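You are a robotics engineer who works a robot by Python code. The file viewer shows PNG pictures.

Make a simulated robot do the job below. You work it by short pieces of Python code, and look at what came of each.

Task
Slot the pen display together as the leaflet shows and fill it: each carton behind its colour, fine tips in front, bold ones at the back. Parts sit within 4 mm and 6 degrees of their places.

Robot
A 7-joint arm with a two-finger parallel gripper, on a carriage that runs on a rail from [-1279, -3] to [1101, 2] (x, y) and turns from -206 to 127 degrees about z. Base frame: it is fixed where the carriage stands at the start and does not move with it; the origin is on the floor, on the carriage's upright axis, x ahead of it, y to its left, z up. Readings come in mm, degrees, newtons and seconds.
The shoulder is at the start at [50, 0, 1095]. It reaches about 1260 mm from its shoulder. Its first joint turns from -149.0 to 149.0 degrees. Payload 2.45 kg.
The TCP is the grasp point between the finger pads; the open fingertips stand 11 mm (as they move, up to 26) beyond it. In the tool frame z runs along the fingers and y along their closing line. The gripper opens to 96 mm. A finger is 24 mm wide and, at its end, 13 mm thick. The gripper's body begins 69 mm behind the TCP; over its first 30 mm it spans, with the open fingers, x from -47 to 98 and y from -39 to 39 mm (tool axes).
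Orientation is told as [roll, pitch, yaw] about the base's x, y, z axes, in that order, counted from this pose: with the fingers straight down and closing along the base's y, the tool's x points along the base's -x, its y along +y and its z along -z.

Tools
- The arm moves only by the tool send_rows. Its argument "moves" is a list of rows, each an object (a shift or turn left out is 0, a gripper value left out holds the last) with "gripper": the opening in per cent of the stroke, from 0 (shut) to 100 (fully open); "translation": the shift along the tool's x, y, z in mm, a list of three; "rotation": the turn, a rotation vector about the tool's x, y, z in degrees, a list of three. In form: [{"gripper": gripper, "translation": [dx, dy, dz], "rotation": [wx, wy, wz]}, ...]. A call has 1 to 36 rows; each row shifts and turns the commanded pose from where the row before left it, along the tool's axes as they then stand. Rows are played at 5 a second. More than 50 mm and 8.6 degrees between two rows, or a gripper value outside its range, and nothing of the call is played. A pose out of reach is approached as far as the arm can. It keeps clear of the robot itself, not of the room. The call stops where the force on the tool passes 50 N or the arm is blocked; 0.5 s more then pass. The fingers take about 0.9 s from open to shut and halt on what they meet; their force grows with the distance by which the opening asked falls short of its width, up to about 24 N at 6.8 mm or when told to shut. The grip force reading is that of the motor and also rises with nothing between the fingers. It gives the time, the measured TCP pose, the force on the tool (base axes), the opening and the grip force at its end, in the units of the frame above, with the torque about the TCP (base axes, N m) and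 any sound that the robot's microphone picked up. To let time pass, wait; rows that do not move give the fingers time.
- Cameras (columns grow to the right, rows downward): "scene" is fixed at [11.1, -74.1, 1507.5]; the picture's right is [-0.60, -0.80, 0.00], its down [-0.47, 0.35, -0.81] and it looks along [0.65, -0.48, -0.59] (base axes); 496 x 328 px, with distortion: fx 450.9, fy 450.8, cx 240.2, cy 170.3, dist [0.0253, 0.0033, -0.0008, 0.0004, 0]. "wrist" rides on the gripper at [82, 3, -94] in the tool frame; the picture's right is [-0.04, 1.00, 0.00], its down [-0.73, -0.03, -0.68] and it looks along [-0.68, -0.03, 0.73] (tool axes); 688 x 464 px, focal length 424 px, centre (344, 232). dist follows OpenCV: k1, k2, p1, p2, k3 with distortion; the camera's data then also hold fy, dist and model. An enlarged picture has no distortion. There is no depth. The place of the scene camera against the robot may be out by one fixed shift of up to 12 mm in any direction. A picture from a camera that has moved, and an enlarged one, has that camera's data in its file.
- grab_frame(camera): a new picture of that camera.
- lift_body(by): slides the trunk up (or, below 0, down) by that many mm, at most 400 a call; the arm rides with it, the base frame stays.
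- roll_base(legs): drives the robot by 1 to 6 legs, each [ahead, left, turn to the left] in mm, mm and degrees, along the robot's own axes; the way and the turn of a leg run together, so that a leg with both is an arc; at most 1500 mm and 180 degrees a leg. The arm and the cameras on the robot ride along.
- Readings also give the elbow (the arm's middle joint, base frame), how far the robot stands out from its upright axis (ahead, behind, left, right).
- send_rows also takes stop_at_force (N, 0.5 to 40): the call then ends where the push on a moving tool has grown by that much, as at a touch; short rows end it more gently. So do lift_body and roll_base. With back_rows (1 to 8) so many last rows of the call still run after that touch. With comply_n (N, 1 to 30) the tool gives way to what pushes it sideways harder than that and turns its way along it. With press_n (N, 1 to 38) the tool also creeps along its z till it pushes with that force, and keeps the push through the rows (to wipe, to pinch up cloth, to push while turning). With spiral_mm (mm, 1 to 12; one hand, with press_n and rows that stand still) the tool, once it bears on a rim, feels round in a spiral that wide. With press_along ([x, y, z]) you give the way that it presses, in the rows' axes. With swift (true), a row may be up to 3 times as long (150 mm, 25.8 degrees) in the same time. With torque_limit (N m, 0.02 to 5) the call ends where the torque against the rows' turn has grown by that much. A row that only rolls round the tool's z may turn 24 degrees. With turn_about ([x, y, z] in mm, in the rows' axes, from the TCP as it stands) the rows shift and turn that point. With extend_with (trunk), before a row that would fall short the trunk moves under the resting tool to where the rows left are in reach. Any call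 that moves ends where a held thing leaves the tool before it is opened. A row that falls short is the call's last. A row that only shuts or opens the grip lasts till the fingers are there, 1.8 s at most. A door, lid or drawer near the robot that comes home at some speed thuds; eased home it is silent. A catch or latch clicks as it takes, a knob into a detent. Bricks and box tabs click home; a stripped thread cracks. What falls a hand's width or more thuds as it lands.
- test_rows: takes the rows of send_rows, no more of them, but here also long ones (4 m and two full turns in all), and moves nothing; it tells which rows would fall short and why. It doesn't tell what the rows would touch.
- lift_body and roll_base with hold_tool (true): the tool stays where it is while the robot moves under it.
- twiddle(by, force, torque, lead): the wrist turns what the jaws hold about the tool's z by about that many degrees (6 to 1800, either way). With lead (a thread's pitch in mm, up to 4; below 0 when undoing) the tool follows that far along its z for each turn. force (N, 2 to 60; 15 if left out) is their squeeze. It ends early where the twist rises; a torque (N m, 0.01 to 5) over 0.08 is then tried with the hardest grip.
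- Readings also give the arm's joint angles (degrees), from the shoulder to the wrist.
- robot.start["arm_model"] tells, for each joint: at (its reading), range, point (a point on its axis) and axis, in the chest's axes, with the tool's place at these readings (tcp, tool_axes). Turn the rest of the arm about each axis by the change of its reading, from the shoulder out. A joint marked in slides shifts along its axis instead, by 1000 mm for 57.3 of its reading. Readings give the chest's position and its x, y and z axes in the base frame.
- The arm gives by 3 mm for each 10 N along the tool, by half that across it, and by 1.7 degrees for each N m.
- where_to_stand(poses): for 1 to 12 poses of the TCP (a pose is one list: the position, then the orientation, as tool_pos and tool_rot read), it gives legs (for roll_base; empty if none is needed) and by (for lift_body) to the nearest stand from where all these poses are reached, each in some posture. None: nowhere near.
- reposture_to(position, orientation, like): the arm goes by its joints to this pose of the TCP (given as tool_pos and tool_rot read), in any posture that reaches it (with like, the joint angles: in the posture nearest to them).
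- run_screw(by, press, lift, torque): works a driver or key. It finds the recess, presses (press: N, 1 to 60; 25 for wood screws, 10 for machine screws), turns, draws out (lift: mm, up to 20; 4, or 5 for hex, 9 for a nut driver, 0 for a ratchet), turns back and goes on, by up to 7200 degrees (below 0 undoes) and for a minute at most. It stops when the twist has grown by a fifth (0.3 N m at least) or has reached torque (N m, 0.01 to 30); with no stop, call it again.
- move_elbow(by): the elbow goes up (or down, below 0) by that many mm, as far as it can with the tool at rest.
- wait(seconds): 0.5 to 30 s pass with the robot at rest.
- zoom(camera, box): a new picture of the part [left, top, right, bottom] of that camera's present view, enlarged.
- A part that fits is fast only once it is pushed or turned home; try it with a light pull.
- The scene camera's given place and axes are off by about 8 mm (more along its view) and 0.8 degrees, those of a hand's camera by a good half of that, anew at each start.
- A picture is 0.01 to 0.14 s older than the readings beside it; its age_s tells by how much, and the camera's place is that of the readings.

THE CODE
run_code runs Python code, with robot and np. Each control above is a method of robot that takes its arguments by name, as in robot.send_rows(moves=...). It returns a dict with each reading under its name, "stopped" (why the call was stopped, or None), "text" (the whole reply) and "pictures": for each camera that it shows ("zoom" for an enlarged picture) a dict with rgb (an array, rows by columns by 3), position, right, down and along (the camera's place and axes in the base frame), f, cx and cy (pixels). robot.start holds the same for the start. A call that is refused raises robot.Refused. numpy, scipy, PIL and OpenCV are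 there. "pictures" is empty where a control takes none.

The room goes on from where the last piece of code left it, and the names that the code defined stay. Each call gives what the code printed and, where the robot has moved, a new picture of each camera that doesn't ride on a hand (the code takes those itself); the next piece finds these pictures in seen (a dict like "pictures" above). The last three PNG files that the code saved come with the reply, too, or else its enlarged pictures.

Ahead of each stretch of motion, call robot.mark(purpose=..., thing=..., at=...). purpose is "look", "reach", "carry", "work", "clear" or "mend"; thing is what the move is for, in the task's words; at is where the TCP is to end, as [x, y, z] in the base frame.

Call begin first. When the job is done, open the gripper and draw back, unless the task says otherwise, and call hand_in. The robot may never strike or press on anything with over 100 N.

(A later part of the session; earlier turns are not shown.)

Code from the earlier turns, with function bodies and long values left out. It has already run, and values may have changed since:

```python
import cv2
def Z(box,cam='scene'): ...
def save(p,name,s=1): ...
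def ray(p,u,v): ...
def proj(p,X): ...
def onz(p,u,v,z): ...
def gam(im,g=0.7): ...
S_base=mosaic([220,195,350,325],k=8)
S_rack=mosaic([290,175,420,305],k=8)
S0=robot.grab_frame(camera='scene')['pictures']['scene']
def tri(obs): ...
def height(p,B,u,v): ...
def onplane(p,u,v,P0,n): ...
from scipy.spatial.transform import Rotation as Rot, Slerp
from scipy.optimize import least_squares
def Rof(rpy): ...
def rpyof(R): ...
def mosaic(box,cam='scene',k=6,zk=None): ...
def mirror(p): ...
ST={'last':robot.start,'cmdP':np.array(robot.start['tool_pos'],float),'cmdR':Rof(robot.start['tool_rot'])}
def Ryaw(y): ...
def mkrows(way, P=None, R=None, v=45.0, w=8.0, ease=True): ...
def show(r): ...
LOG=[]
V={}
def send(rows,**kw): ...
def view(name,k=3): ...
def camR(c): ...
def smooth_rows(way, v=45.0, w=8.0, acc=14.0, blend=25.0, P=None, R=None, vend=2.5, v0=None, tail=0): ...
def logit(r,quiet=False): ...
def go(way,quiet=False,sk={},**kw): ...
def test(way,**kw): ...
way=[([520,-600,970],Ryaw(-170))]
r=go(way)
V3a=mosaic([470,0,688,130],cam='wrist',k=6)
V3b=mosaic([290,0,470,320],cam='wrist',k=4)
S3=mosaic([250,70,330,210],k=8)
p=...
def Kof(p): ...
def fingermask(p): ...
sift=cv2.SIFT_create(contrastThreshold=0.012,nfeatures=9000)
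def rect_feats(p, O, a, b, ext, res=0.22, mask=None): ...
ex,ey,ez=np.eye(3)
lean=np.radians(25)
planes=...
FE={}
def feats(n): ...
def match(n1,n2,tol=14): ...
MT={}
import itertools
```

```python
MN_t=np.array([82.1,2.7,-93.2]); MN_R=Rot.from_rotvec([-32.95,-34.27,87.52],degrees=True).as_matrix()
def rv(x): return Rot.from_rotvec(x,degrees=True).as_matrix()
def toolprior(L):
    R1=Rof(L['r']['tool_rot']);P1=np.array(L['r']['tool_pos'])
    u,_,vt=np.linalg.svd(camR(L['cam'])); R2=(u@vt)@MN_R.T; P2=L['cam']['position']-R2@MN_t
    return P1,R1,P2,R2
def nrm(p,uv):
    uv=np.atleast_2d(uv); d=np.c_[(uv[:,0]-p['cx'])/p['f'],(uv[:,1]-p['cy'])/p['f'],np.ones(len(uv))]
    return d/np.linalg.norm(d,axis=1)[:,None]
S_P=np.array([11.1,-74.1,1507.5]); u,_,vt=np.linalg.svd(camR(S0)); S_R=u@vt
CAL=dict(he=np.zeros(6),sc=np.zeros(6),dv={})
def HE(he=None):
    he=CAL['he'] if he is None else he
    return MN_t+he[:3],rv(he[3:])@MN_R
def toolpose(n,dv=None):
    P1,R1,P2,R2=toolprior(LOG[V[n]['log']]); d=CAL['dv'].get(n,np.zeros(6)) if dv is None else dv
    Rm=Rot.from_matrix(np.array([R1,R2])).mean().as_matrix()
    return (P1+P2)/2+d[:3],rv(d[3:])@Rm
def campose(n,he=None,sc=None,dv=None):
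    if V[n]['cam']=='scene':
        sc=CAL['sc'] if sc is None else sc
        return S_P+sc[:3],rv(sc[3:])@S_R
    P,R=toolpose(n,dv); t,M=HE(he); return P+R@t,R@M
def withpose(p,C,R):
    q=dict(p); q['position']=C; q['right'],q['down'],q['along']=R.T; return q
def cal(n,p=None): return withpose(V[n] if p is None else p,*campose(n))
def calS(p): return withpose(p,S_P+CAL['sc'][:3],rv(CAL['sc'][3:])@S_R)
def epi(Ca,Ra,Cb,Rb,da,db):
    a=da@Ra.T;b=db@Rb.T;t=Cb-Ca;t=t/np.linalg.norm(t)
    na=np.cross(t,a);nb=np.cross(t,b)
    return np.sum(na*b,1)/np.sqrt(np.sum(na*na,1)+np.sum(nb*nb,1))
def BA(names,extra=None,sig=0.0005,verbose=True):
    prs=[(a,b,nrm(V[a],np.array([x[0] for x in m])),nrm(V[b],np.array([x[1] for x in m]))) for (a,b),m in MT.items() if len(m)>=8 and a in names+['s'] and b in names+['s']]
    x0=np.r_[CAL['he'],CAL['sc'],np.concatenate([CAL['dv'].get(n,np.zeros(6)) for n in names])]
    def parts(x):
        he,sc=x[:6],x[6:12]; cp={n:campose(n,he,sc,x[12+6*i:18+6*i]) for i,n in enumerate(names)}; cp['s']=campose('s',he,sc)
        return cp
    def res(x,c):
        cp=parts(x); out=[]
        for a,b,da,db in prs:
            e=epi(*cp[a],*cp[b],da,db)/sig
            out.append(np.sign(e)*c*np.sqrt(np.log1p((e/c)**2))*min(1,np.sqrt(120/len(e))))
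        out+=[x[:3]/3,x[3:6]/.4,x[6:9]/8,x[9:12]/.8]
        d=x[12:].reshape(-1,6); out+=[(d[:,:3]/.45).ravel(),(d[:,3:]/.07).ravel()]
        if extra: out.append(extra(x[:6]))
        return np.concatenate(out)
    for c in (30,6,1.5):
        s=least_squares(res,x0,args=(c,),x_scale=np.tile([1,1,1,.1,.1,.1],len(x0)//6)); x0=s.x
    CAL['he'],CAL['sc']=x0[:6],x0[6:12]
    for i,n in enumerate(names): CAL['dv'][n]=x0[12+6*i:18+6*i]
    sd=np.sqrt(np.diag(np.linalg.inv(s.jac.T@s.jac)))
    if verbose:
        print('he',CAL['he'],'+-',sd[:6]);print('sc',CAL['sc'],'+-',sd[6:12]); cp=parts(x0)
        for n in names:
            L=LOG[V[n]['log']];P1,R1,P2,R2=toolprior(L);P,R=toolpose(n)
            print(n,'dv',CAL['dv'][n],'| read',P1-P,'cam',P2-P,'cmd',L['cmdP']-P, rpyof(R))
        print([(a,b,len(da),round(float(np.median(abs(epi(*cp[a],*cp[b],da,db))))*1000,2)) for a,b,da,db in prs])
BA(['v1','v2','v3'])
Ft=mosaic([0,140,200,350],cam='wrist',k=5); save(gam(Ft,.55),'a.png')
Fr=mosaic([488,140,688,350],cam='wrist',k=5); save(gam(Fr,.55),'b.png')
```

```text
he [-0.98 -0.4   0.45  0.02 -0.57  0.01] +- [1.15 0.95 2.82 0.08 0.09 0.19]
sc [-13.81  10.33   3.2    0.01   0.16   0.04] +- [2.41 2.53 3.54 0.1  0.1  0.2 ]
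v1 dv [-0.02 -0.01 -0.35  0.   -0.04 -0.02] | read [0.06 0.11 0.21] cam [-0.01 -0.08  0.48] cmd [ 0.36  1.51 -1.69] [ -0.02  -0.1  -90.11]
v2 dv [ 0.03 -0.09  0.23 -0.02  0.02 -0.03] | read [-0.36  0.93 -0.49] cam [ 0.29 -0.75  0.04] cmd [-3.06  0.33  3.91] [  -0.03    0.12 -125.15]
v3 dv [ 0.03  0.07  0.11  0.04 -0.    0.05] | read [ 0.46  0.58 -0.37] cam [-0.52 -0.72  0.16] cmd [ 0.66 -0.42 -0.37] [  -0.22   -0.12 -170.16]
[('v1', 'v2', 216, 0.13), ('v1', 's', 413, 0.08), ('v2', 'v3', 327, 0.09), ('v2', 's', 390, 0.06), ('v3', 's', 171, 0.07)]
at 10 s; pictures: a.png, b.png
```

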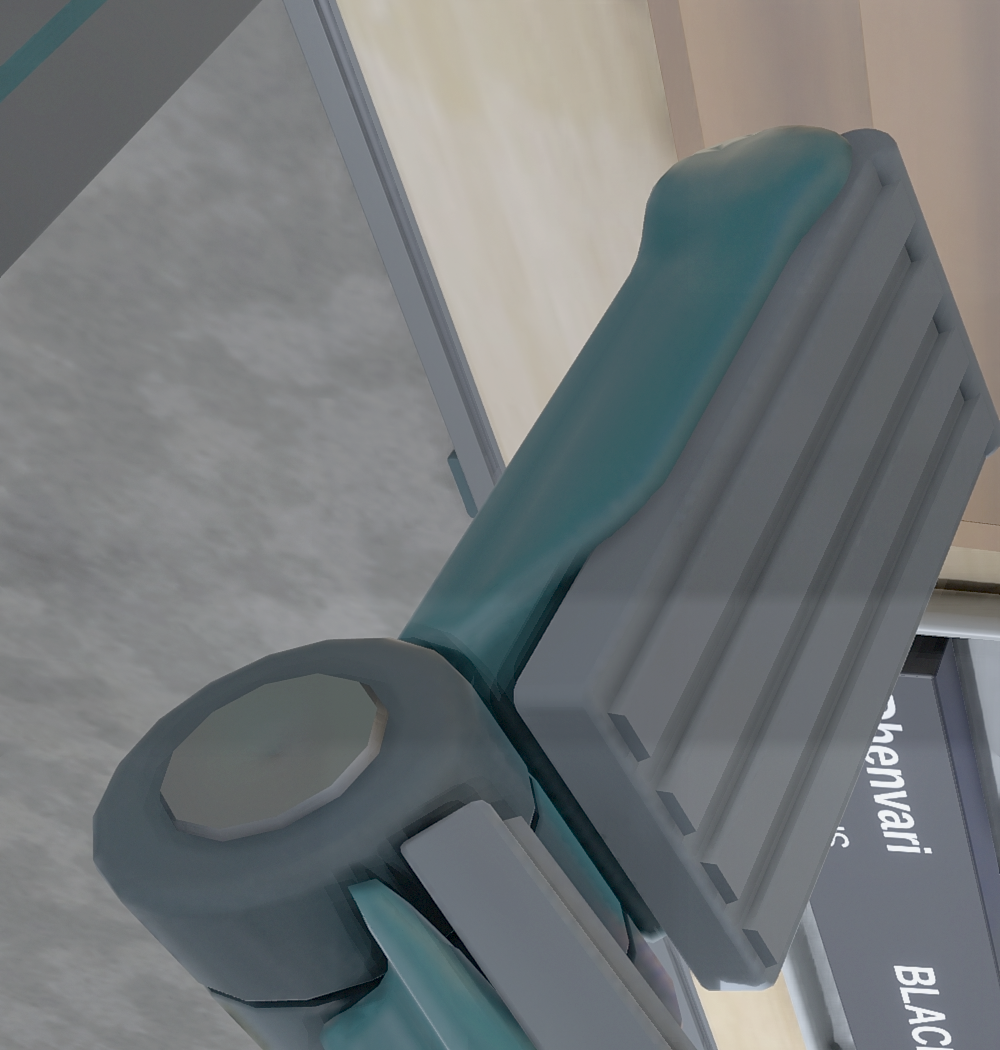

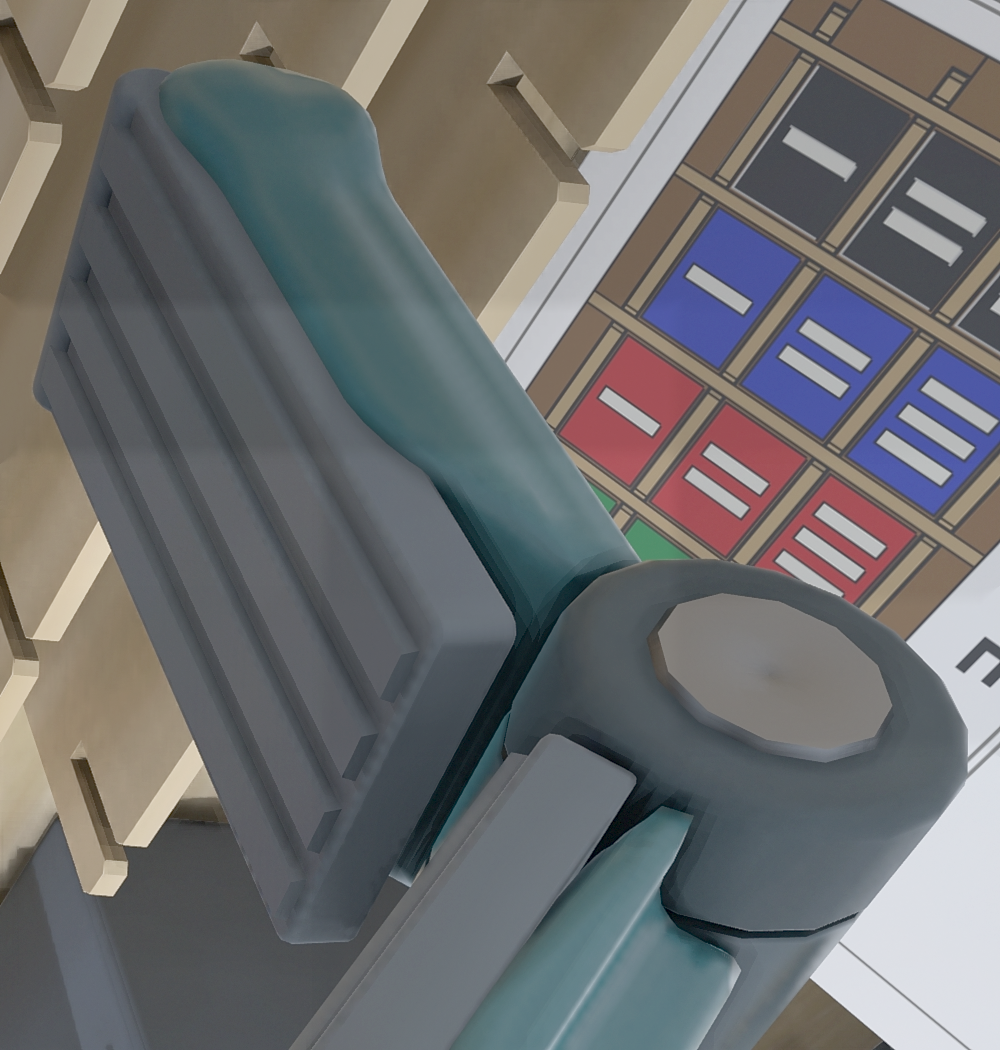

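```python
FL=nrm(Ft,np.array([(622,714),(651,756),(669,792),(696,831),(714,863),(737,899),(752,930),(774,963),(908,258),(936,332),(963,400)],float))
FR=nrm(Fr,np.array([(403,653),(381,698),(362,736),(341,777),(325,812),(306,850),(292,882),(275,915),(110,205),(89,280),(68,349)],float))
def fingerpts(he,h=47.95):
    t,M=HE(he); a=FL@M.T;b=FR@M.T
    return t+a*((-h-t[1])/a[:,1])[:,None], t+b*((h-t[1])/b[:,1])[:,None]
def fextra(he):
    A,B=fingerpts(he); m=(A+B)/2
    return np.r_[((A-B)[:,[0,2]]/.25).ravel(),m[:8,0].mean()/.6,(m[:8,2]-m[:8,2].mean())/.2,(m[:8,2].mean()+32)/3]
print(*fingerpts(CAL['he']))
BA(['v1','v2','v3'],extra=fextra)
A,B=fingerpts(CAL['he']);print(np.c_[A,B]); print(HE())
def crop(p,box,s=1):
    l,t,r,b=[int(x) for x in box]; q=dict(p)
    q['rgb']=cv2.resize(p['rgb'][t:b,l:r],None,fx=s,fy=s,interpolation=cv2.INTER_CUBIC)
    q['f']=p['f']*s;q['cx']=(p['cx']-l+.5)*s-.5;q['cy']=(p['cy']-t+.5)*s-.5
    return q
C2a=crop(V['v2'],(900,0,1500,700),1.6); save(gam(C2a,.6),'a.png')
C2b=crop(V['v2'],(420,380,1120,1160),1.5); save(gam(C2b,.6),'b.png')
```

```text
[[ 12.04 -47.95 -33.54]
 [  8.94 -47.95 -33.37]
 [  6.63 -47.95 -33.58]
 [  3.51 -47.95 -33.41]
 [  1.15 -47.95 -33.49]
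 [ -1.81 -47.95 -33.44]
 [ -4.06 -47.95 -33.66]
 [ -7.05 -47.95 -33.56]
 [  6.76 -47.95   5.21]
 [  1.16 -47.95   5.19]
 [ -4.43 -47.95   5.32]] [[ 10.56  47.95 -32.05]
 [  7.57  47.95 -32.05]
 [  4.91  47.95 -32.02]
 [  1.89  47.95 -31.96]
 [ -0.65  47.95 -32.02]
 [ -3.64  47.95 -31.99]
 [ -6.08  47.95 -32.1 ]
 [ -8.93  47.95 -32.04]
 [  4.95  47.95   7.73]
 [ -0.61  47.95   7.69]
 [ -6.23  47.95   7.89]]
he [-2.11  0.32  0.83 -0.   -0.56  0.13] +- [0.51 0.17 2.05 0.04 0.08 0.07]
sc [-14.39  10.82   3.     0.01   0.12  -0.07] +- [1.85 1.87 2.77 0.09 0.09 0.11]
v1 dv [-0.17 -0.12 -0.25 -0.01 -0.02 -0.04] | read [0.2  0.21 0.12] cam [0.13 0.03 0.38] cmd [ 0.5   1.61 -1.78] [ -0.04  -0.12 -90.13]
v2 dv [-0.09  0.15  0.21 -0.02  0.03 -0.04] | read [-0.24  0.69 -0.47] cam [ 0.41 -0.99  0.05] cmd [-2.94  0.09  3.93] [  -0.04    0.11 -125.16]
v3 dv [ 0.3  -0.06  0.03  0.04 -0.01  0.07] | read [ 0.19  0.71 -0.3 ] cam [-0.79 -0.59  0.23] cmd [ 0.39 -0.29 -0.3 ] [  -0.22   -0.11 -170.14]
[('v1', 'v2', 216, 0.14), ('v1', 's', 413, 0.09), ('v2', 'v3', 327, 0.11), ('v2', 's', 390, 0.06), ('v3', 's', 171, 0.07)]
[[ 10.2  -47.95 -32.43  10.27  47.95 -32.47]
 [  7.07 -47.95 -32.26   7.32  47.95 -32.46]
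 [  4.75 -47.95 -32.48   4.68  47.95 -32.43]
 [  1.6  -47.95 -32.32   1.69  47.95 -32.36]
 [ -0.78 -47.95 -32.41  -0.83  47.95 -32.41]
 [ -3.77 -47.95 -32.35  -3.79  47.95 -32.38]
 [ -6.03 -47.95 -32.59  -6.21  47.95 -32.47]
 [ -9.05 -47.95 -32.49  -9.03  47.95 -32.41]
 [  4.86 -47.95   6.79   4.76  47.95   6.78]
 [ -0.78 -47.95   6.75  -0.75  47.95   6.77]
 [ -6.42 -47.95   6.86  -6.33  47.95   6.99]]
(array([ 79.99,   3.02, -92.37]), array([[-0.04, -0.73, -0.69],
       [ 1.  , -0.03, -0.03],
       [-0.  , -0.69,  0.73]]))
at 10 s; pictures: a.png, b.png
```

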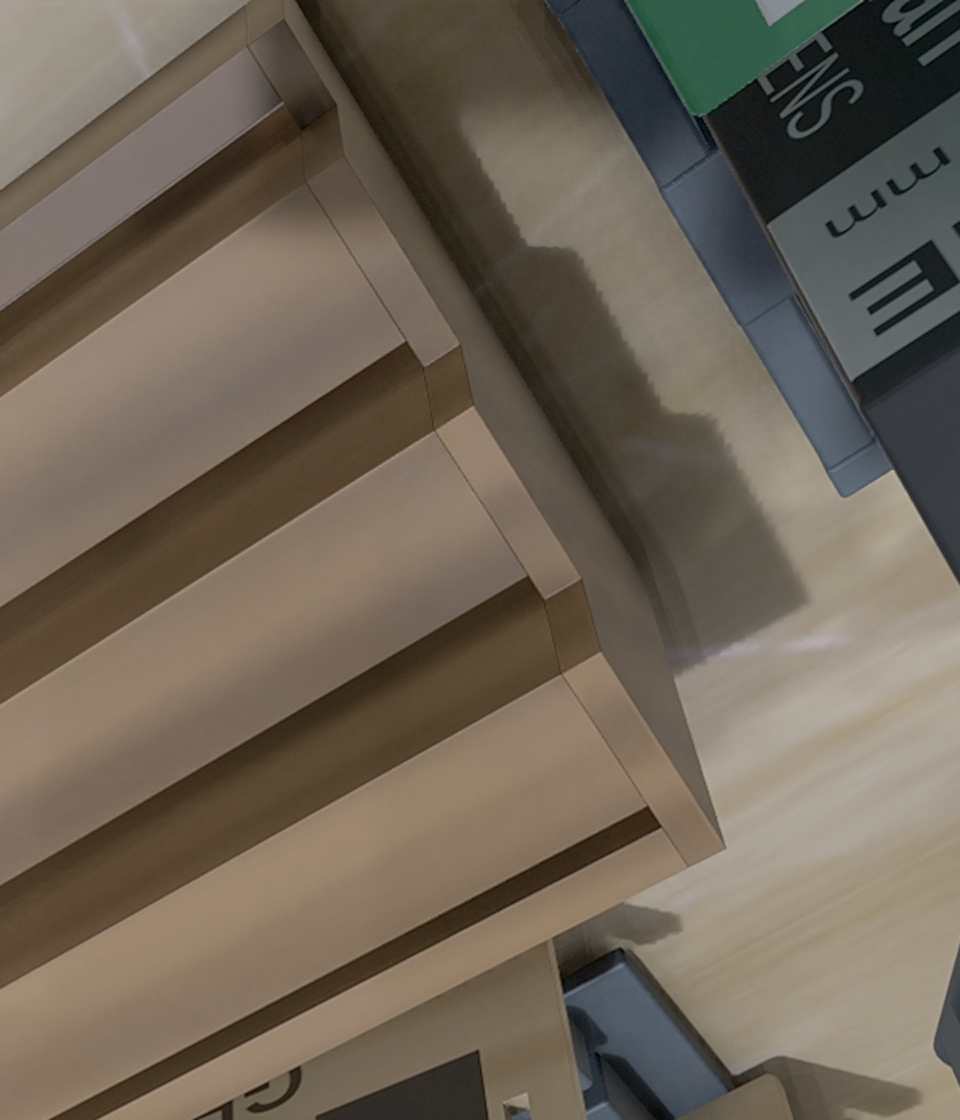

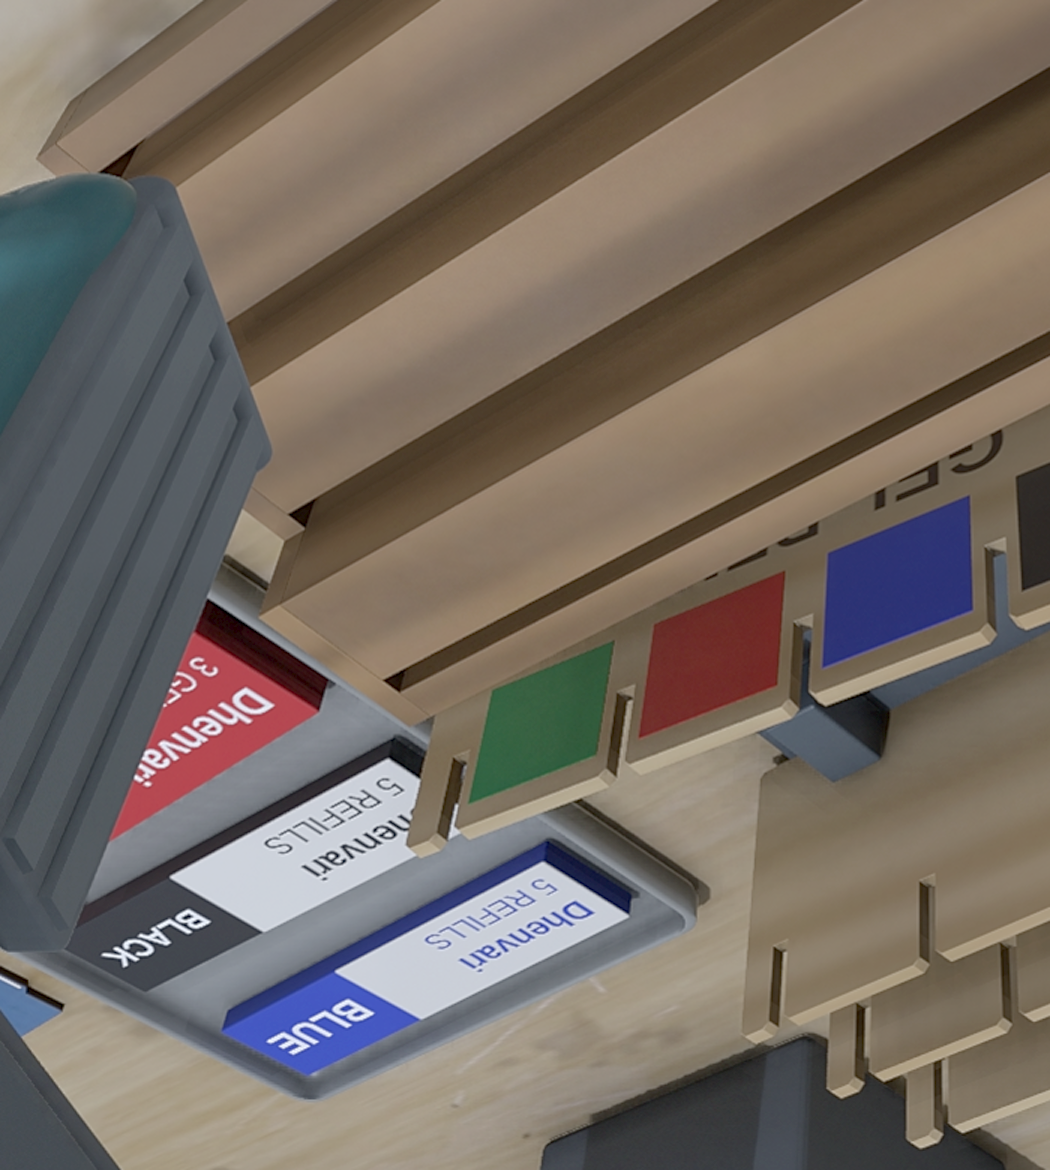

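```python
a=cal('v2',C2a);b=cal('v2',C2b);s=calS(S_base)
pts={}
for n,c,q,w in [('TB+',a,(726,848),(415,78)),('T3F+',a,(601,652),(301,130)),('S2B+',a,(582,577),(300,184)),('S2F+',a,(473,406),(209,226)),('S1B+',a,(460,344),(208,280)),('S1F+',a,(345,156),(116,323)),('LB+',a,(337,106),(117,376)),('LF+',a,(285,21),(77,395)),('G4f+',a,(649,806),(389,106)),('G4b+',a,(664,828),(401,100)),('G4f-',b,(384,681),(897,565)),('G4b-',b,(398,691),(911,557)),('TB-',b,(417,724),(953,560)),('T3F-',b,(260,614),(833,628)),('LF-',b,(37,158),(568,935)),('G1f-',b,(101,172),(582,902)),('G3f-',b,(288,515),(792,677))]:
    X,e=tri([(c,*q),(s,*w)]);pts[n]=X;print(n,X,e.max().round(2))
u=pts['TB+']-pts['TB-']+pts['LF+']-pts['LF-']; th=np.degrees(np.arctan2(u[1],u[0]));print(th)
Rb=rv([0,0,th]);O=(pts['LF+']+pts['LF-'])/2
for n in pts: print(n,Rb.T@(pts[n]-O))
print(O)
s=calS(S_rack);c3=cal('v3',V3a);c3b=cal('v3',V3b)
for n,c,q,w in [('w1 slot+ bottom front outer',c3,(294,386),(243,208)),('w2',c3,(640,431),(321,166)),('w3',c3,(978,478),(396,125)),('w1 top corner',c3,(411,411),(232,138)),('w1 -end slot',b,(772,945),(738,563)),('fp green tl',b,(469,803),(535,728)),('fp blue',b,(972,611),(226,420)),('fp black',c3b,(364,394),(127,324))]:
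    X,e=tri([(c,*q),(s,*w)]);print(n,X,e.max().round(2))
```

```text
TB+ [ 564.96 -578.65  859.13] 0.05
T3F+ [ 566.84 -539.71  859.24] 0.03
S2B+ [ 566.96 -539.9   839.17] 0.14
S2F+ [ 568.28 -509.35  839.53] 0.05
S1B+ [ 568.33 -509.35  819.44] 0.03
S1F+ [ 569.93 -479.17  819.5 ] 0.08
LB+ [ 569.8  -479.16  799.42] 0.01
LF+ [ 570.43 -466.12  799.51] 0.03
G4f+ [ 559.86 -565.08  859.56] 0.05
G4b+ [ 559.76 -569.41  859.71] 0.2
G4f- [ 360.12 -555.73  859.22] 0.16
G4b- [ 359.78 -559.79  859.21] 0.19
TB- [ 354.11 -569.05  857.78] 0.47
T3F- [ 355.67 -529.55  858.79] 0.14
LF- [ 359.53 -455.55  799.81] 0.06
G1f- [ 365.16 -465.11  798.4 ] 0.02
G3f- [ 361.56 -525.14  839.44] 0.15
-2.736756310129844
TB+ [ 105.49 -112.91   59.47]
T3F+ [105.51 -73.92  59.58]
S2B+ [105.63 -74.11  39.51]
S2F+ [105.5  -43.53  39.87]
S1B+ [105.55 -43.53  19.78]
S1F+ [105.71 -13.31  19.84]
LB+ [105.57 -13.3   -0.24]
LF+ [105.58  -0.24  -0.15]
G4f+ [ 99.75 -99.59  59.9 ]
G4b+ [  99.85 -103.92   60.05]
G4f- [-100.21  -99.79   59.56]
G4b- [-100.36 -103.87   59.55]
TB- [-105.58 -113.39   58.12]
T3F- [-105.9   -73.85   59.13]
LF- [-105.58    0.24    0.15]
G1f- [-99.5   -9.04  -1.26]
G3f- [-100.23  -69.18   39.78]
[ 464.98 -460.83  799.66]
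w1 slot+ bottom front outer [ 523.28 -690.43  841.87] 0.04
w2 [ 523.38 -722.38  841.66] 0.07
w3 [ 523.42 -754.1   841.8 ] 0.01
w1 top corner [ 530.23 -690.1   863.6 ] 0.33
w1 -end slot [ 344.66 -687.43  844.75] 0.59
fp green tl [ 335.49 -599.24  850.92] 0.01
fp blue [ 456.31 -615.5   851.49] 0.02
fp black [ 499.74 -621.29  851.26] 0.2
at 10 s; pictures: none, as the robot has not moved
```

```python
from scipy.ndimage import map_coordinates, gaussian_filter1d
from matplotlib.path import Path as MPath
```

```text
Traceback (most recent call last):
  File "code24", line 3, in <module>
    from matplotlib.path import Path as MPath
ModuleNotFoundError: No module named 'matplotlib'
at 10 s; pictures: none, as the robot has not moved
```

```python
from scipy.ndimage import map_coordinates, gaussian_filter1d
SH={'base':dict(Lh=105.6,Gh=100.,g0=-11.2,p=30.2,gw=4.4,D=113.,h=20.,H0=20.),
    'wall':dict(Lh=99.7,t=4.,H=76.,sp=44.4,sw=4.5,sd=20.,c=1.5),
    'div':dict(t=4.,p=30.2,sw=4.5,sd=20.,h=20.,yf=11.,yb=11.,top0=21.,sl=.662,c=1.5,b3=20.),
    'cart':dict(w=39.,d=25.,H=145.)}
def wallpoly(s):
    L,H,c=s['Lh'],s['H'],s['c']; P=[(-L+c,-H),(-L,-H+c),(-L,-c),(-L+c,0)]
    for i in range(-2,3):
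        x=i*s['sp'];w=s['sw']/2
        P+=[(x-w-c,0),(x-w,-c),(x-w,-s['sd']),(x+w,-s['sd']),(x+w,-c),(x+w+c,0)]
    return np.array(P+[(L-c,0),(L,-c),(L,-H+c),(L-c,-H)])
def divpoly(s):
    # (y,z); origin at the roof of the front slot; slot i at y=-i*p, its roof at z=i*h
    p,h,w,sd=s['p'],s['h'],s['sw']/2,s['sd']; yb=-3*p-s['yb']; top=lambda y:s['top0']-s['sl']*y
    b=[-sd,-sd,-sd+h,-sd+2*h,-sd+2*h]
    P=[(s['yf'],top(s['yf'])),(s['yf'],b[0])]
    for i in range(4): P+=[(-i*p+w,b[i]),(-i*p+w,i*h),(-i*p-w,i*h),(-i*p-w,b[i+1])]
    return np.array(P+[(yb,b[4]),(yb,top(yb))])
def edges(k,s):
    E=[]
    if k=='base':
        L,G,h,w=s['Lh'],s['Gh'],s['h'],s['gw']/2; yprev=0
        for i in range(4):
            g=s['g0']-i*s['p']; z=i*h; yb=g-w if i<3 else -s['D']
            E+=[[(-L,yprev,z),(L,yprev,z)],[(-G,g+w,z),(G,g+w,z)]]
            for e in(-1,1):
                E+=[[(e*L,yprev,z),(e*L,yb,z)],[(e*L,yprev,z),(e*L,yprev,z-(h if i else s['H0']))],[(e*G,g+w,z),(e*G,g-w,z)]]
                if i<3: E+=[[(e*L,yb,z),(e*G,yb,z)]]
            yprev=yb
        E+=[[(-G,g-w,z),(G,g-w,z)],[(-L,yb,z),(L,yb,z)],[(-L,0,-s['H0']),(L,0,-s['H0'])]]
        for e in(-1,1): E+=[[(e*L,yb,z),(e*L,yb,-s['H0'])],[(e*L,0,-s['H0']),(e*L,yb,-s['H0'])]]
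    elif k in('wall','div'):
        P=wallpoly(s) if k=='wall' else divpoly(s); t=s['t']/2
        f=(lambda q,y:(q[0],y,q[1])) if k=='wall' else (lambda q,x:(x,q[0],q[1]))
        for i in range(len(P)):
            a,b=P[i],P[(i+1)%len(P)]
            E+=[[f(a,t),f(b,t)],[f(a,-t),f(b,-t)],[f(a,-t),f(a,t)]]
    else:
        w,d,H=s['w']/2,s['d']/2,s['H']; P=[(-w,-d),(w,-d),(w,d),(-w,d)]
        for i in range(4):
            a,b=P[i],P[(i+1)%4]; E+=[[(*a,0),(*b,0)],[(*a,0),(*a,-H)]]
    return np.array(E,float)
def inpoly(P,u,v,res=.1):
    lo=P.min(0)-1;hi=P.max(0)+1; im=np.zeros((int((hi[1]-lo[1])/res)+1,int((hi[0]-lo[0])/res)+1),np.uint8)
    cv2.fillPoly(im,[np.int32(np.round((P-lo)/res))],1)
    i=np.clip(np.round((u-lo[0])/res).astype(int),0,im.shape[1]-1);j=np.clip(np.round((v-lo[1])/res).astype(int),0,im.shape[0]-1)
    return im[j,i]>0
def inside(k,s,X,m=0.):
    x,y,z=X[...,0],X[...,1],X[...,2]
    if k=='base':
        w=s['gw']/2; i=np.clip(np.floor((s['g0']-w-y)/s['p'])+1,0,3); g=s['g0']-i*s['p']
        return (abs(x)<s['Lh']+m)&(y<m)&(y>-s['D']-m)&(z>-s['H0'])&(z<i*s['h']+m)&~((abs(y-g)<w)&(abs(x)<s['Gh'])&(z>i*s['h']-12))
    if k=='cart': return (abs(x)<s['w']/2+m)&(abs(y)<s['d']/2+m)&(z<m)&(z>-s['H'])
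    if k=='wall': o=(abs(y)<s['t']/2+m)&(abs(x)<110); o[o]=inpoly(wallpoly(s),x[o],z[o]); return o
    o=(abs(x)<s['t']/2+m)&(abs(y+45)<70); o[o]=inpoly(divpoly(s),y[o],z[o]); return o
def tipz(g): return 11+np.sqrt(max(55**2-(g/2-9)**2,0))-np.sqrt(55**2-39**2) # first guess, refined below
def inhand(X,g,m=1.5):
    x,y,z=abs(X[...,0]),abs(X[...,1]),X[...,2]; t=tipz(g)
    o=(x<12+m)&(y>g/2-.5)&(y<g/2+14+m)&(z<t+m)&(z>t-47)
    o|=(x<16+m)&((y-g/2-12)**2+(z-t+46)**2<(10+m)**2)
    a=np.array([g/2+12,t-46]);b=np.array([21,-75.]);d=b-a;tt=np.clip(((y-a[0])*d[0]+(z-a[1])*d[1])/(d@d),0,1)
    o|=(x<14+m)&((y-a[0]-tt*d[0])**2+(z-a[1]-tt*d[1])**2<(11+m)**2)
    o|=(x<27)&(y<42)&(z<-62)
    return o
OB={}   # name -> dict(k,P,R)
def tool_of(p):
    t,M=HE(); R=camR(p)@M.T; return p['position']-R@t,R
def visible(p,X,obs,gap=None):
    C=p['position'];d=C-X;L=np.linalg.norm(d,axis=1);d/=L[:,None]
    ts=np.r_[np.arange(.8,20,.6),np.arange(20,260,1.2)]
    Y=X[:,None]+d[:,None]*np.minimum(ts[None],L[:,None]-5)[...,None]; ok=np.ones(len(X),bool)
    for o in obs.values():
        i=np.where(ok)[0]; ok[i]=~inside(o['k'],SH[o['k']],(Y[i]-o['P'])@o['R']).any(1)
    if gap is not None:
        P,R=tool_of(p); i=np.where(ok)[0]; ok[i]=~inhand((Y[i]-P)@R,gap).any(1)
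    return ok
def samples(p,name,obs,gap=None,step=3.,sel=None):
    o=obs[name];E=edges(o['k'],SH[o['k']])@o['R'].T+o['P']; idx=[];X=[]
    for i,(a,b) in enumerate(E):
        L=np.linalg.norm(b-a)
        if L<2.5 or (sel is not None and not sel(i)): continue
        n=max(2,int(L/step)) if L<60 else int(20+(L-60)/step/2)
        for t in (np.arange(n)+.5)/n*(1-1.6/L)+.8/L: idx.append(i);X.append(a+t*(b-a))
    idx=np.array(idx);X=np.array(X);uv=proj(p,X);h,w=p['rgb'].shape[:2]
    ok=((X-p['position'])@p['along']>20)&(uv[:,0]>8)&(uv[:,0]<w-8)&(uv[:,1]>8)&(uv[:,1]<h-8)
    idx,X,uv=idx[ok],X[ok],uv[ok]
    if len(X)==0: return idx,X,uv,uv
    ok=visible(p,X,obs,gap); idx,X,uv=idx[ok],X[ok],uv[ok]
    T=E[idx,1]-E[idx,0];T/=np.linalg.norm(T,axis=1)[:,None];t=proj(p,X+.1*T)-uv;t/=np.linalg.norm(t,axis=1)[:,None]+1e-9
    return idx,X,uv,t
def measure(p,name,obs,rng,gap=None,thr=1.2,sel=None):
    idx,X,uv,t=samples(p,name,obs,gap,sel=sel)
    if len(idx)==0: return idx,np.zeros((0,3)),np.zeros(0),uv
    n=np.c_[-t[:,1],t[:,0]]; dist=(X-p['position'])@p['along']; ppm=p['f']/dist
    Rp=np.maximum(rng*ppm,2.); Rm=int(np.ceil(Rp.max()))+3; s=np.arange(-Rm,Rm+.01,.5)
    if 'g' not in p: p['g']=(255*(p['rgb']/255.)**.6).astype(np.float32)
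    al=np.linspace(-1,1,7)[None,:,None]*(.6*ppm)[:,None,None]
    U=uv[:,0,None,None]+n[:,0,None,None]*s+t[:,0,None,None]*al;W=uv[:,1,None,None]+n[:,1,None,None]*s+t[:,1,None,None]*al
    pr=np.stack([map_coordinates(p['g'][...,c],[W,U],order=1,mode='nearest').mean(1) for c in range(3)],-1)
    g=np.sqrt((gaussian_filter1d(pr,2.,axis=1,order=1)**2).mean(-1))*2
    pk=np.zeros_like(g,bool);pk[:,1:-1]=(g[:,1:-1]>g[:,:-2])&(g[:,1:-1]>=g[:,2:]);pk&=(abs(s)[None]<=Rp[:,None])&(g>thr)
    sc=np.where(pk,g*np.exp(-.5*(s[None]/Rp[:,None]/.8)**2),0);j=sc.argmax(1);ok=sc.max(1)>0
    i=np.where(ok)[0];j=j[ok];den=g[i,j-1]-2*g[i,j]+g[i,j+1];off=s[j]+.25*(g[i,j-1]-g[i,j+1])/den
    q=uv[i]+n[i]*off[:,None]
    return idx[i],nrm(p,q) if len(i) else np.zeros((0,3)),dist[i],q
def eres(C,R,o,sh,m):
    idx,d,dist=m[:3];E=edges(o['k'],sh)[idx]@o['R'].T+o['P']-C;N=np.cross(E[:,0],E[:,1]);N/=np.linalg.norm(N,axis=1)[:,None]
    return np.sum(N*(d@R.T),1)*dist   # mm
def overlay(p,names,obs=None,gap=None,g=.65,col=(255,0,0)):
    obs=obs or OB; im=gam(p,g).copy()
    for n in names:
        idx,X,uv,t=samples(p,n,obs,gap,step=1.5)
        for q in uv: cv2.circle(im,(int(round(q[0]*16)),int(round(q[1]*16))),20,col,-1,cv2.LINE_AA,4)
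    return im
OB['base']=dict(k='base',P=np.array([464.97,-460.85,799.6]),R=rv([0,0,-2.74]))
for i,y in enumerate([-690.43,-722.38,-754.1]):
    R=rv([0,0,-.5]); OB['w%d'%(i+1)]=dict(k='wall',P=np.array([523.3,y,841.8])-R@np.array([88.8+2.25,2,-20]),R=R)
R=rv([0,0,-7.66]); OB['fp']=dict(k='wall',P=np.array([(335.49+499.74)/2,(-599.24-621.29)/2,855.6])-R@np.array([0,2,0]),R=R)
save(overlay(crop(cal('v3'),(700,0,2064,1000)),['w1','w2','w3','fp','base'],gap=95.9),'a.png')
save(overlay(calS(S_rack),['w1','w2','w3','fp','base']),'b.png')
```

```text
at 10 s; pictures: a.png, b.png
```

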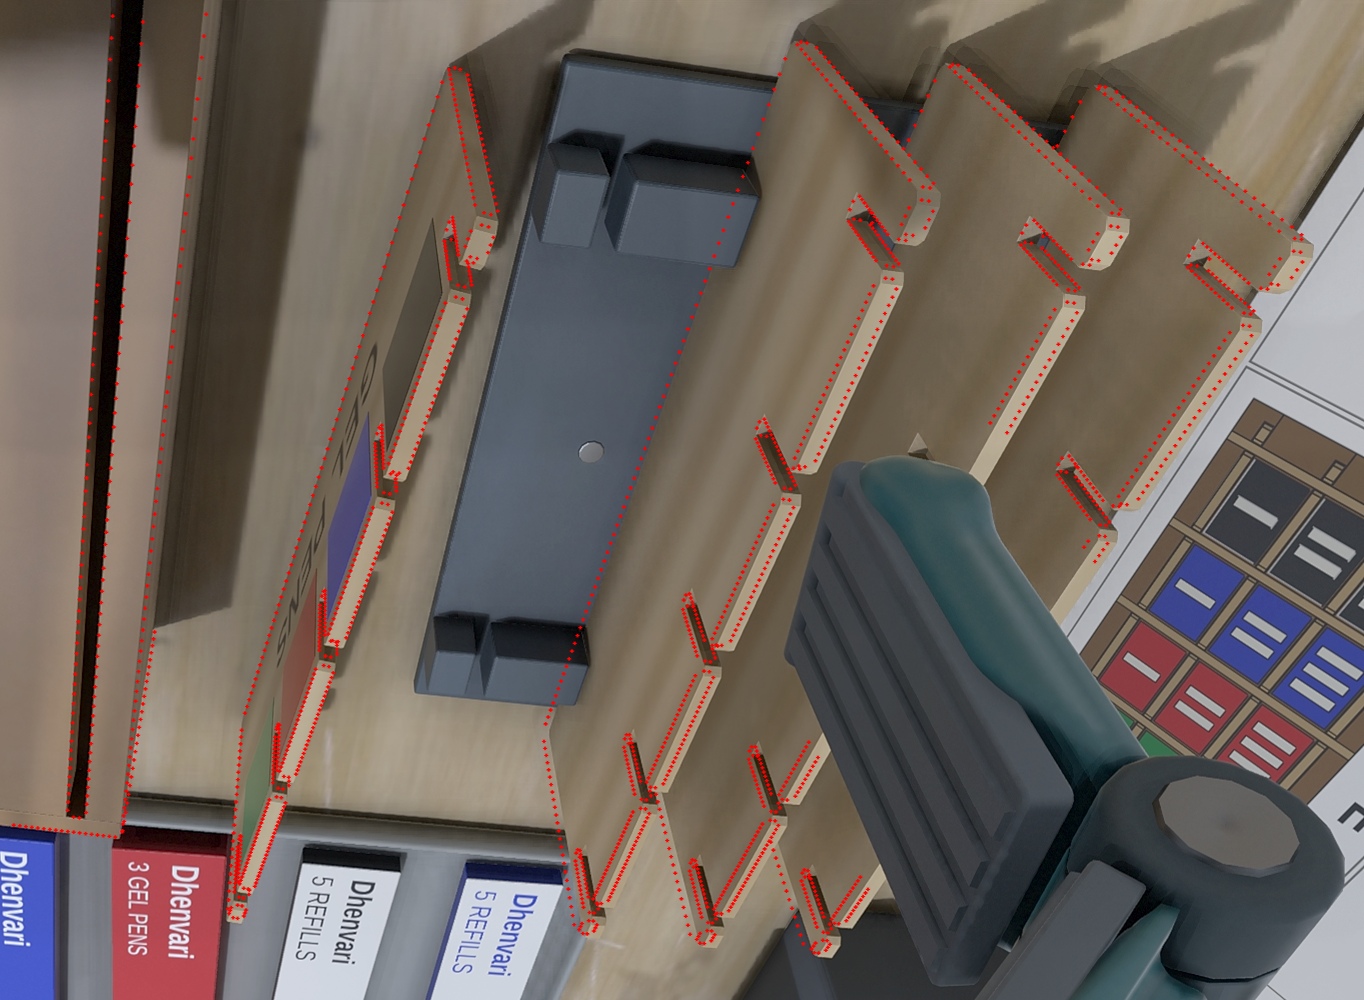

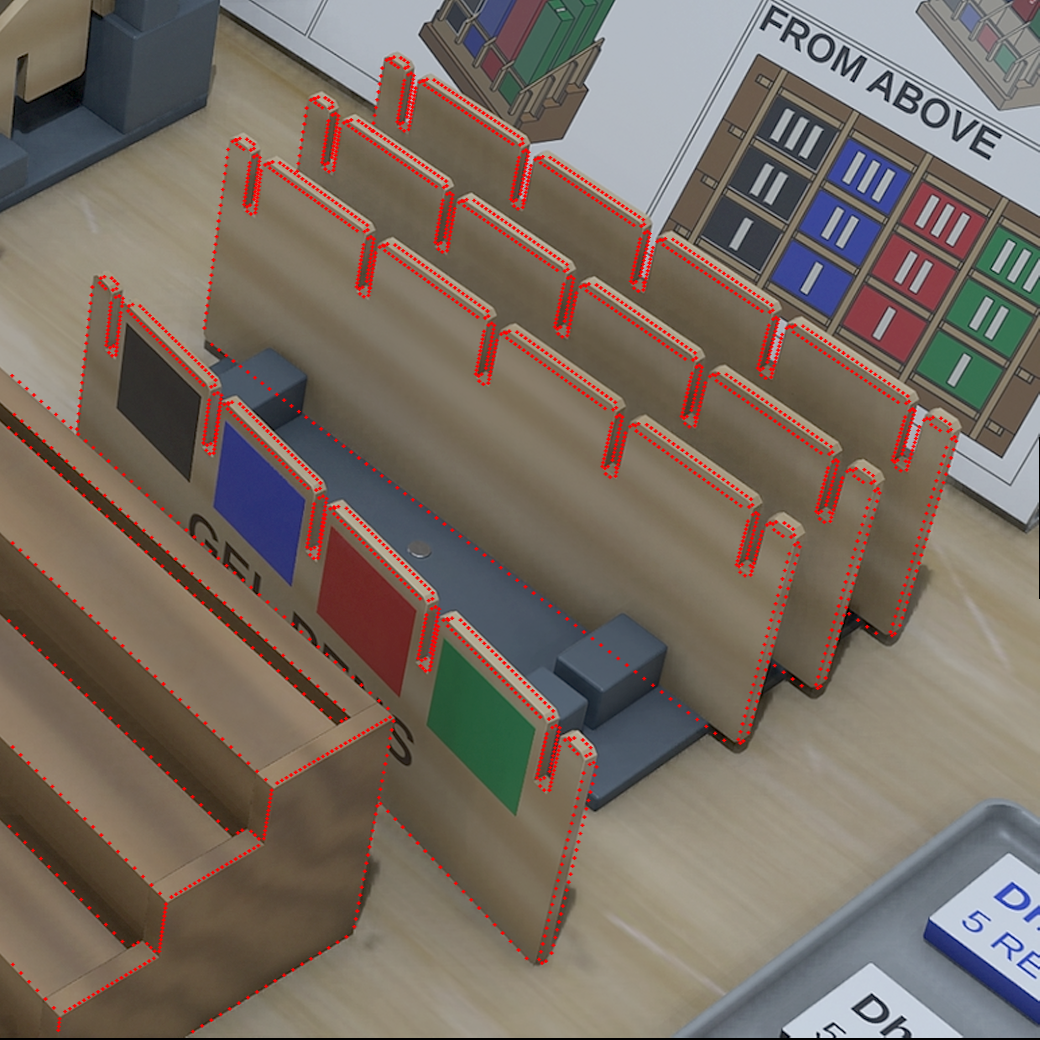

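```python
def rob(e,c): return np.sign(e)*c*np.sqrt(np.log1p((e/c)**2))
def gapof(n): return LOG[V[n]['log']]['r']['finger_gap'] if V[n]['cam']=='wrist' else None
def fit(views,names,shape={},rngs=(1.6,1.,.6,.4),obs=None,prior=(3,1.5),free=None,verbose=True):
    # views: list of (picture with pose, gap); fits poses of names and the listed sizes
    obs=obs or OB; keys=[(k,q) for k in shape for q in shape[k]]
    start={n:(obs[n]['P'].copy(),obs[n]['R'].copy()) for n in names}; s0={kq:SH[kq[0]][kq[1]] for kq in keys}
    x=np.zeros(6*len(names)+len(keys)); pr=np.array(prior,float); pr=np.repeat(pr,3) if len(pr)==2 else pr
    def setx(x):
        for i,n in enumerate(names): obs[n]['P']=start[n][0]+x[6*i:6*i+3]; obs[n]['R']=rv(x[6*i+3:6*i+6])@start[n][1]
        for j,(k,q) in enumerate(keys): SH[k][q]=s0[k,q]+x[6*len(names)+j]*(.01 if q=='sl' else 1)
    for rng in rngs:
        ms=[(p,n,measure(p,n,obs,rng,g)) for p,g in views for n in names]; ms=[m for m in ms if len(m[2][0])]
        def res(x,raw=False):
            setx(x); e=np.concatenate([eres(p['position'],camR(p),obs[n],SH[obs[n]['k']],m)*(.5 if p.get('cam','scene')=='scene' else 1) for p,n,m in ms])
            if raw: return e
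            return np.r_[rob(e,rng/4)/.3,(x[:6*len(names)].reshape(-1,6)/pr).ravel(),x[6*len(names):]/2]
        s=least_squares(res,x,diff_step=None,x_scale=1.,max_nfev=15); x=s.x; e=res(x,True)
    sd=np.sqrt(np.diag(np.linalg.inv(s.jac.T@s.jac)))
    if verbose:
        print('n',len(e),'med',np.median(abs(e)).round(3))
        for i,n in enumerate(names): print(' ',n,obs[n]['P'],Rot.from_matrix(obs[n]['R']).as_euler('xyz',degrees=True),'sd',sd[6*i:6*i+6],'moved',x[6*i:6*i+6])
        for k in shape: print(' ',k,{q:round(v,3) for q,v in SH[k].items()})
    return x
vs=[(cal(n),gapof(n)) for n in('v2','v3')]+[(calS(S_base),None)]
fit(vs,['base'],{'base':['Lh','Gh','g0','p','gw','D','h']})
SH['wall']['H']=77;SH['wall']['sd']=20.7
for n in('w1','w2','w3','fp'): OB[n]['P'][2]+=.8
vs=[(cal(n),gapof(n)) for n in('v2','v3')]+[(calS(S_rack),None)]
fit(vs,['w1','w2','w3','fp'],{'wall':['Lh','t','H','sp','sw','sd']})
save(overlay(cal('v3',V3a),['w1','w2','w3','fp','base'],gap=95.9),'a.png')
save(overlay(cal('v2',C2a),['fp','base'],gap=95.9),'b.png')
```

```text
n 1561 med 0.028
  base [ 464.75 -460.56  799.83] [-0.07 -0.04 -2.76] sd [0.04 0.04 0.09 0.06 0.03 0.02] moved [-0.22  0.29  0.23 -0.07 -0.04 -0.02]
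  base {'Lh': np.float64(105.893), 'Gh': np.float64(99.997), 'g0': np.float64(-10.938), 'p': np.float64(30.327), 'gw': np.float64(4.582), 'D': np.float64(112.805), 'h': np.float64(19.863), 'H0': 20.0}
n 3632 med 0.042
  w1 [ 432.45 -692.44  863.34] [-0.05 -0.07  0.04] sd [0.03 0.04 0.05 0.06 0.03 0.02] moved [ 0.21 -0.81  0.74 -0.05 -0.07  0.54]
  w2 [ 432.46 -724.3   863.31] [-0.1  -0.05  0.03] sd [0.03 0.06 0.06 0.12 0.04 0.03] moved [ 0.22 -0.71  0.71 -0.1  -0.05  0.53]
  w3 [ 432.44 -756.15  863.28] [-0.11 -0.05  0.03] sd [0.03 0.07 0.06 0.14 0.04 0.04] moved [ 0.2  -0.84  0.68 -0.11 -0.05  0.53]
  fp [ 417.56 -612.06  857.41] [ 0.   -0.07 -7.68] sd [0.04 0.03 0.05 0.04 0.04 0.02] moved [ 0.21  0.19  1.01 -0.01 -0.07 -0.02]
  wall {'Lh': np.float64(99.449), 't': np.float64(3.974), 'H': np.float64(77.487), 'sp': np.float64(44.267), 'sw': np.float64(4.62), 'sd': np.float64(21.97), 'c': 1.5}
at 10 s; pictures: a.png, b.png
```

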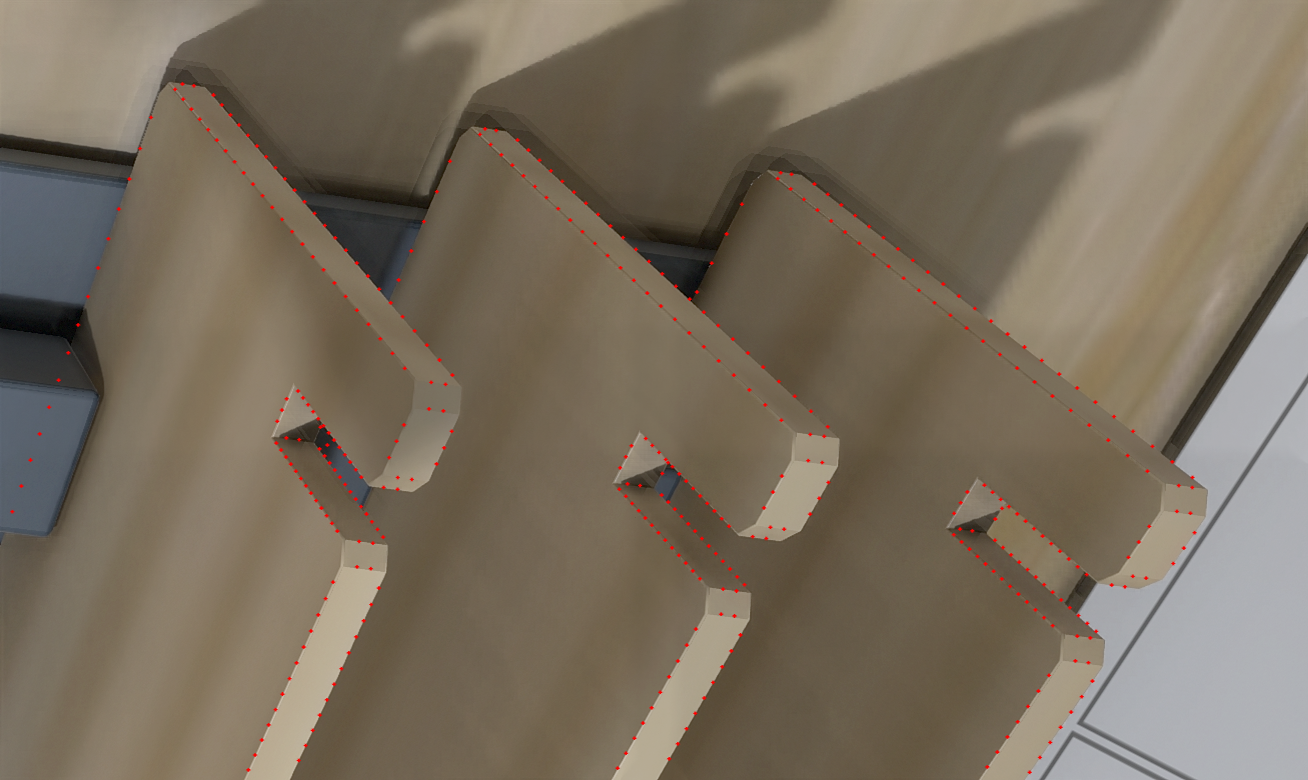

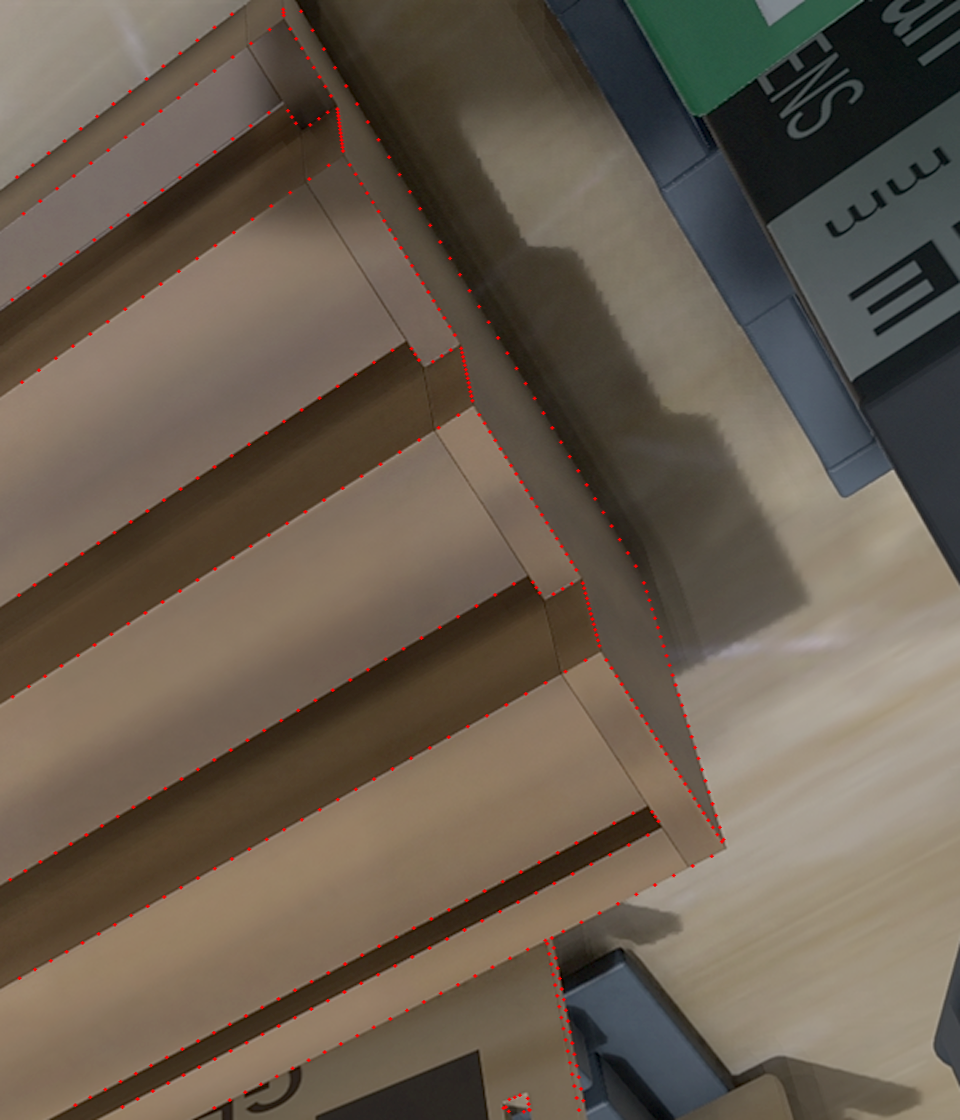

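```python
robot.mark(purpose='reach',thing='first cross wall',at=[432.5,-692.4,865])
way=[([432.5,-692.4,925],Ryaw(-180),19),([432.5,-692.4,900],None,19)]
test(way)
r=go(way)
p=view('v4'); 
save(overlay(cal('v4'),['w1','w2','w3','fp','base'],gap=gapof('v4')),'a.png',0.65)
S4=mosaic([320,130,420,260],k=8); save(gam(S4),'b.png')
```

```text
7 every row is in reach
t 11.7 pos [432.9, -690.3, 899.4] rot [0.0, -0.1, -179.9] F [0.5, 0.2, -0.3] T [0.0, -0.03, -0.04] gap 18.1 0.0 stopped None
   cmd [ 432.5 -692.4  900. ] [   0.    0. -180.] err [ 0.4  2.1 -0.6]
at 12 s; pictures: scene, a.png, b.png
```

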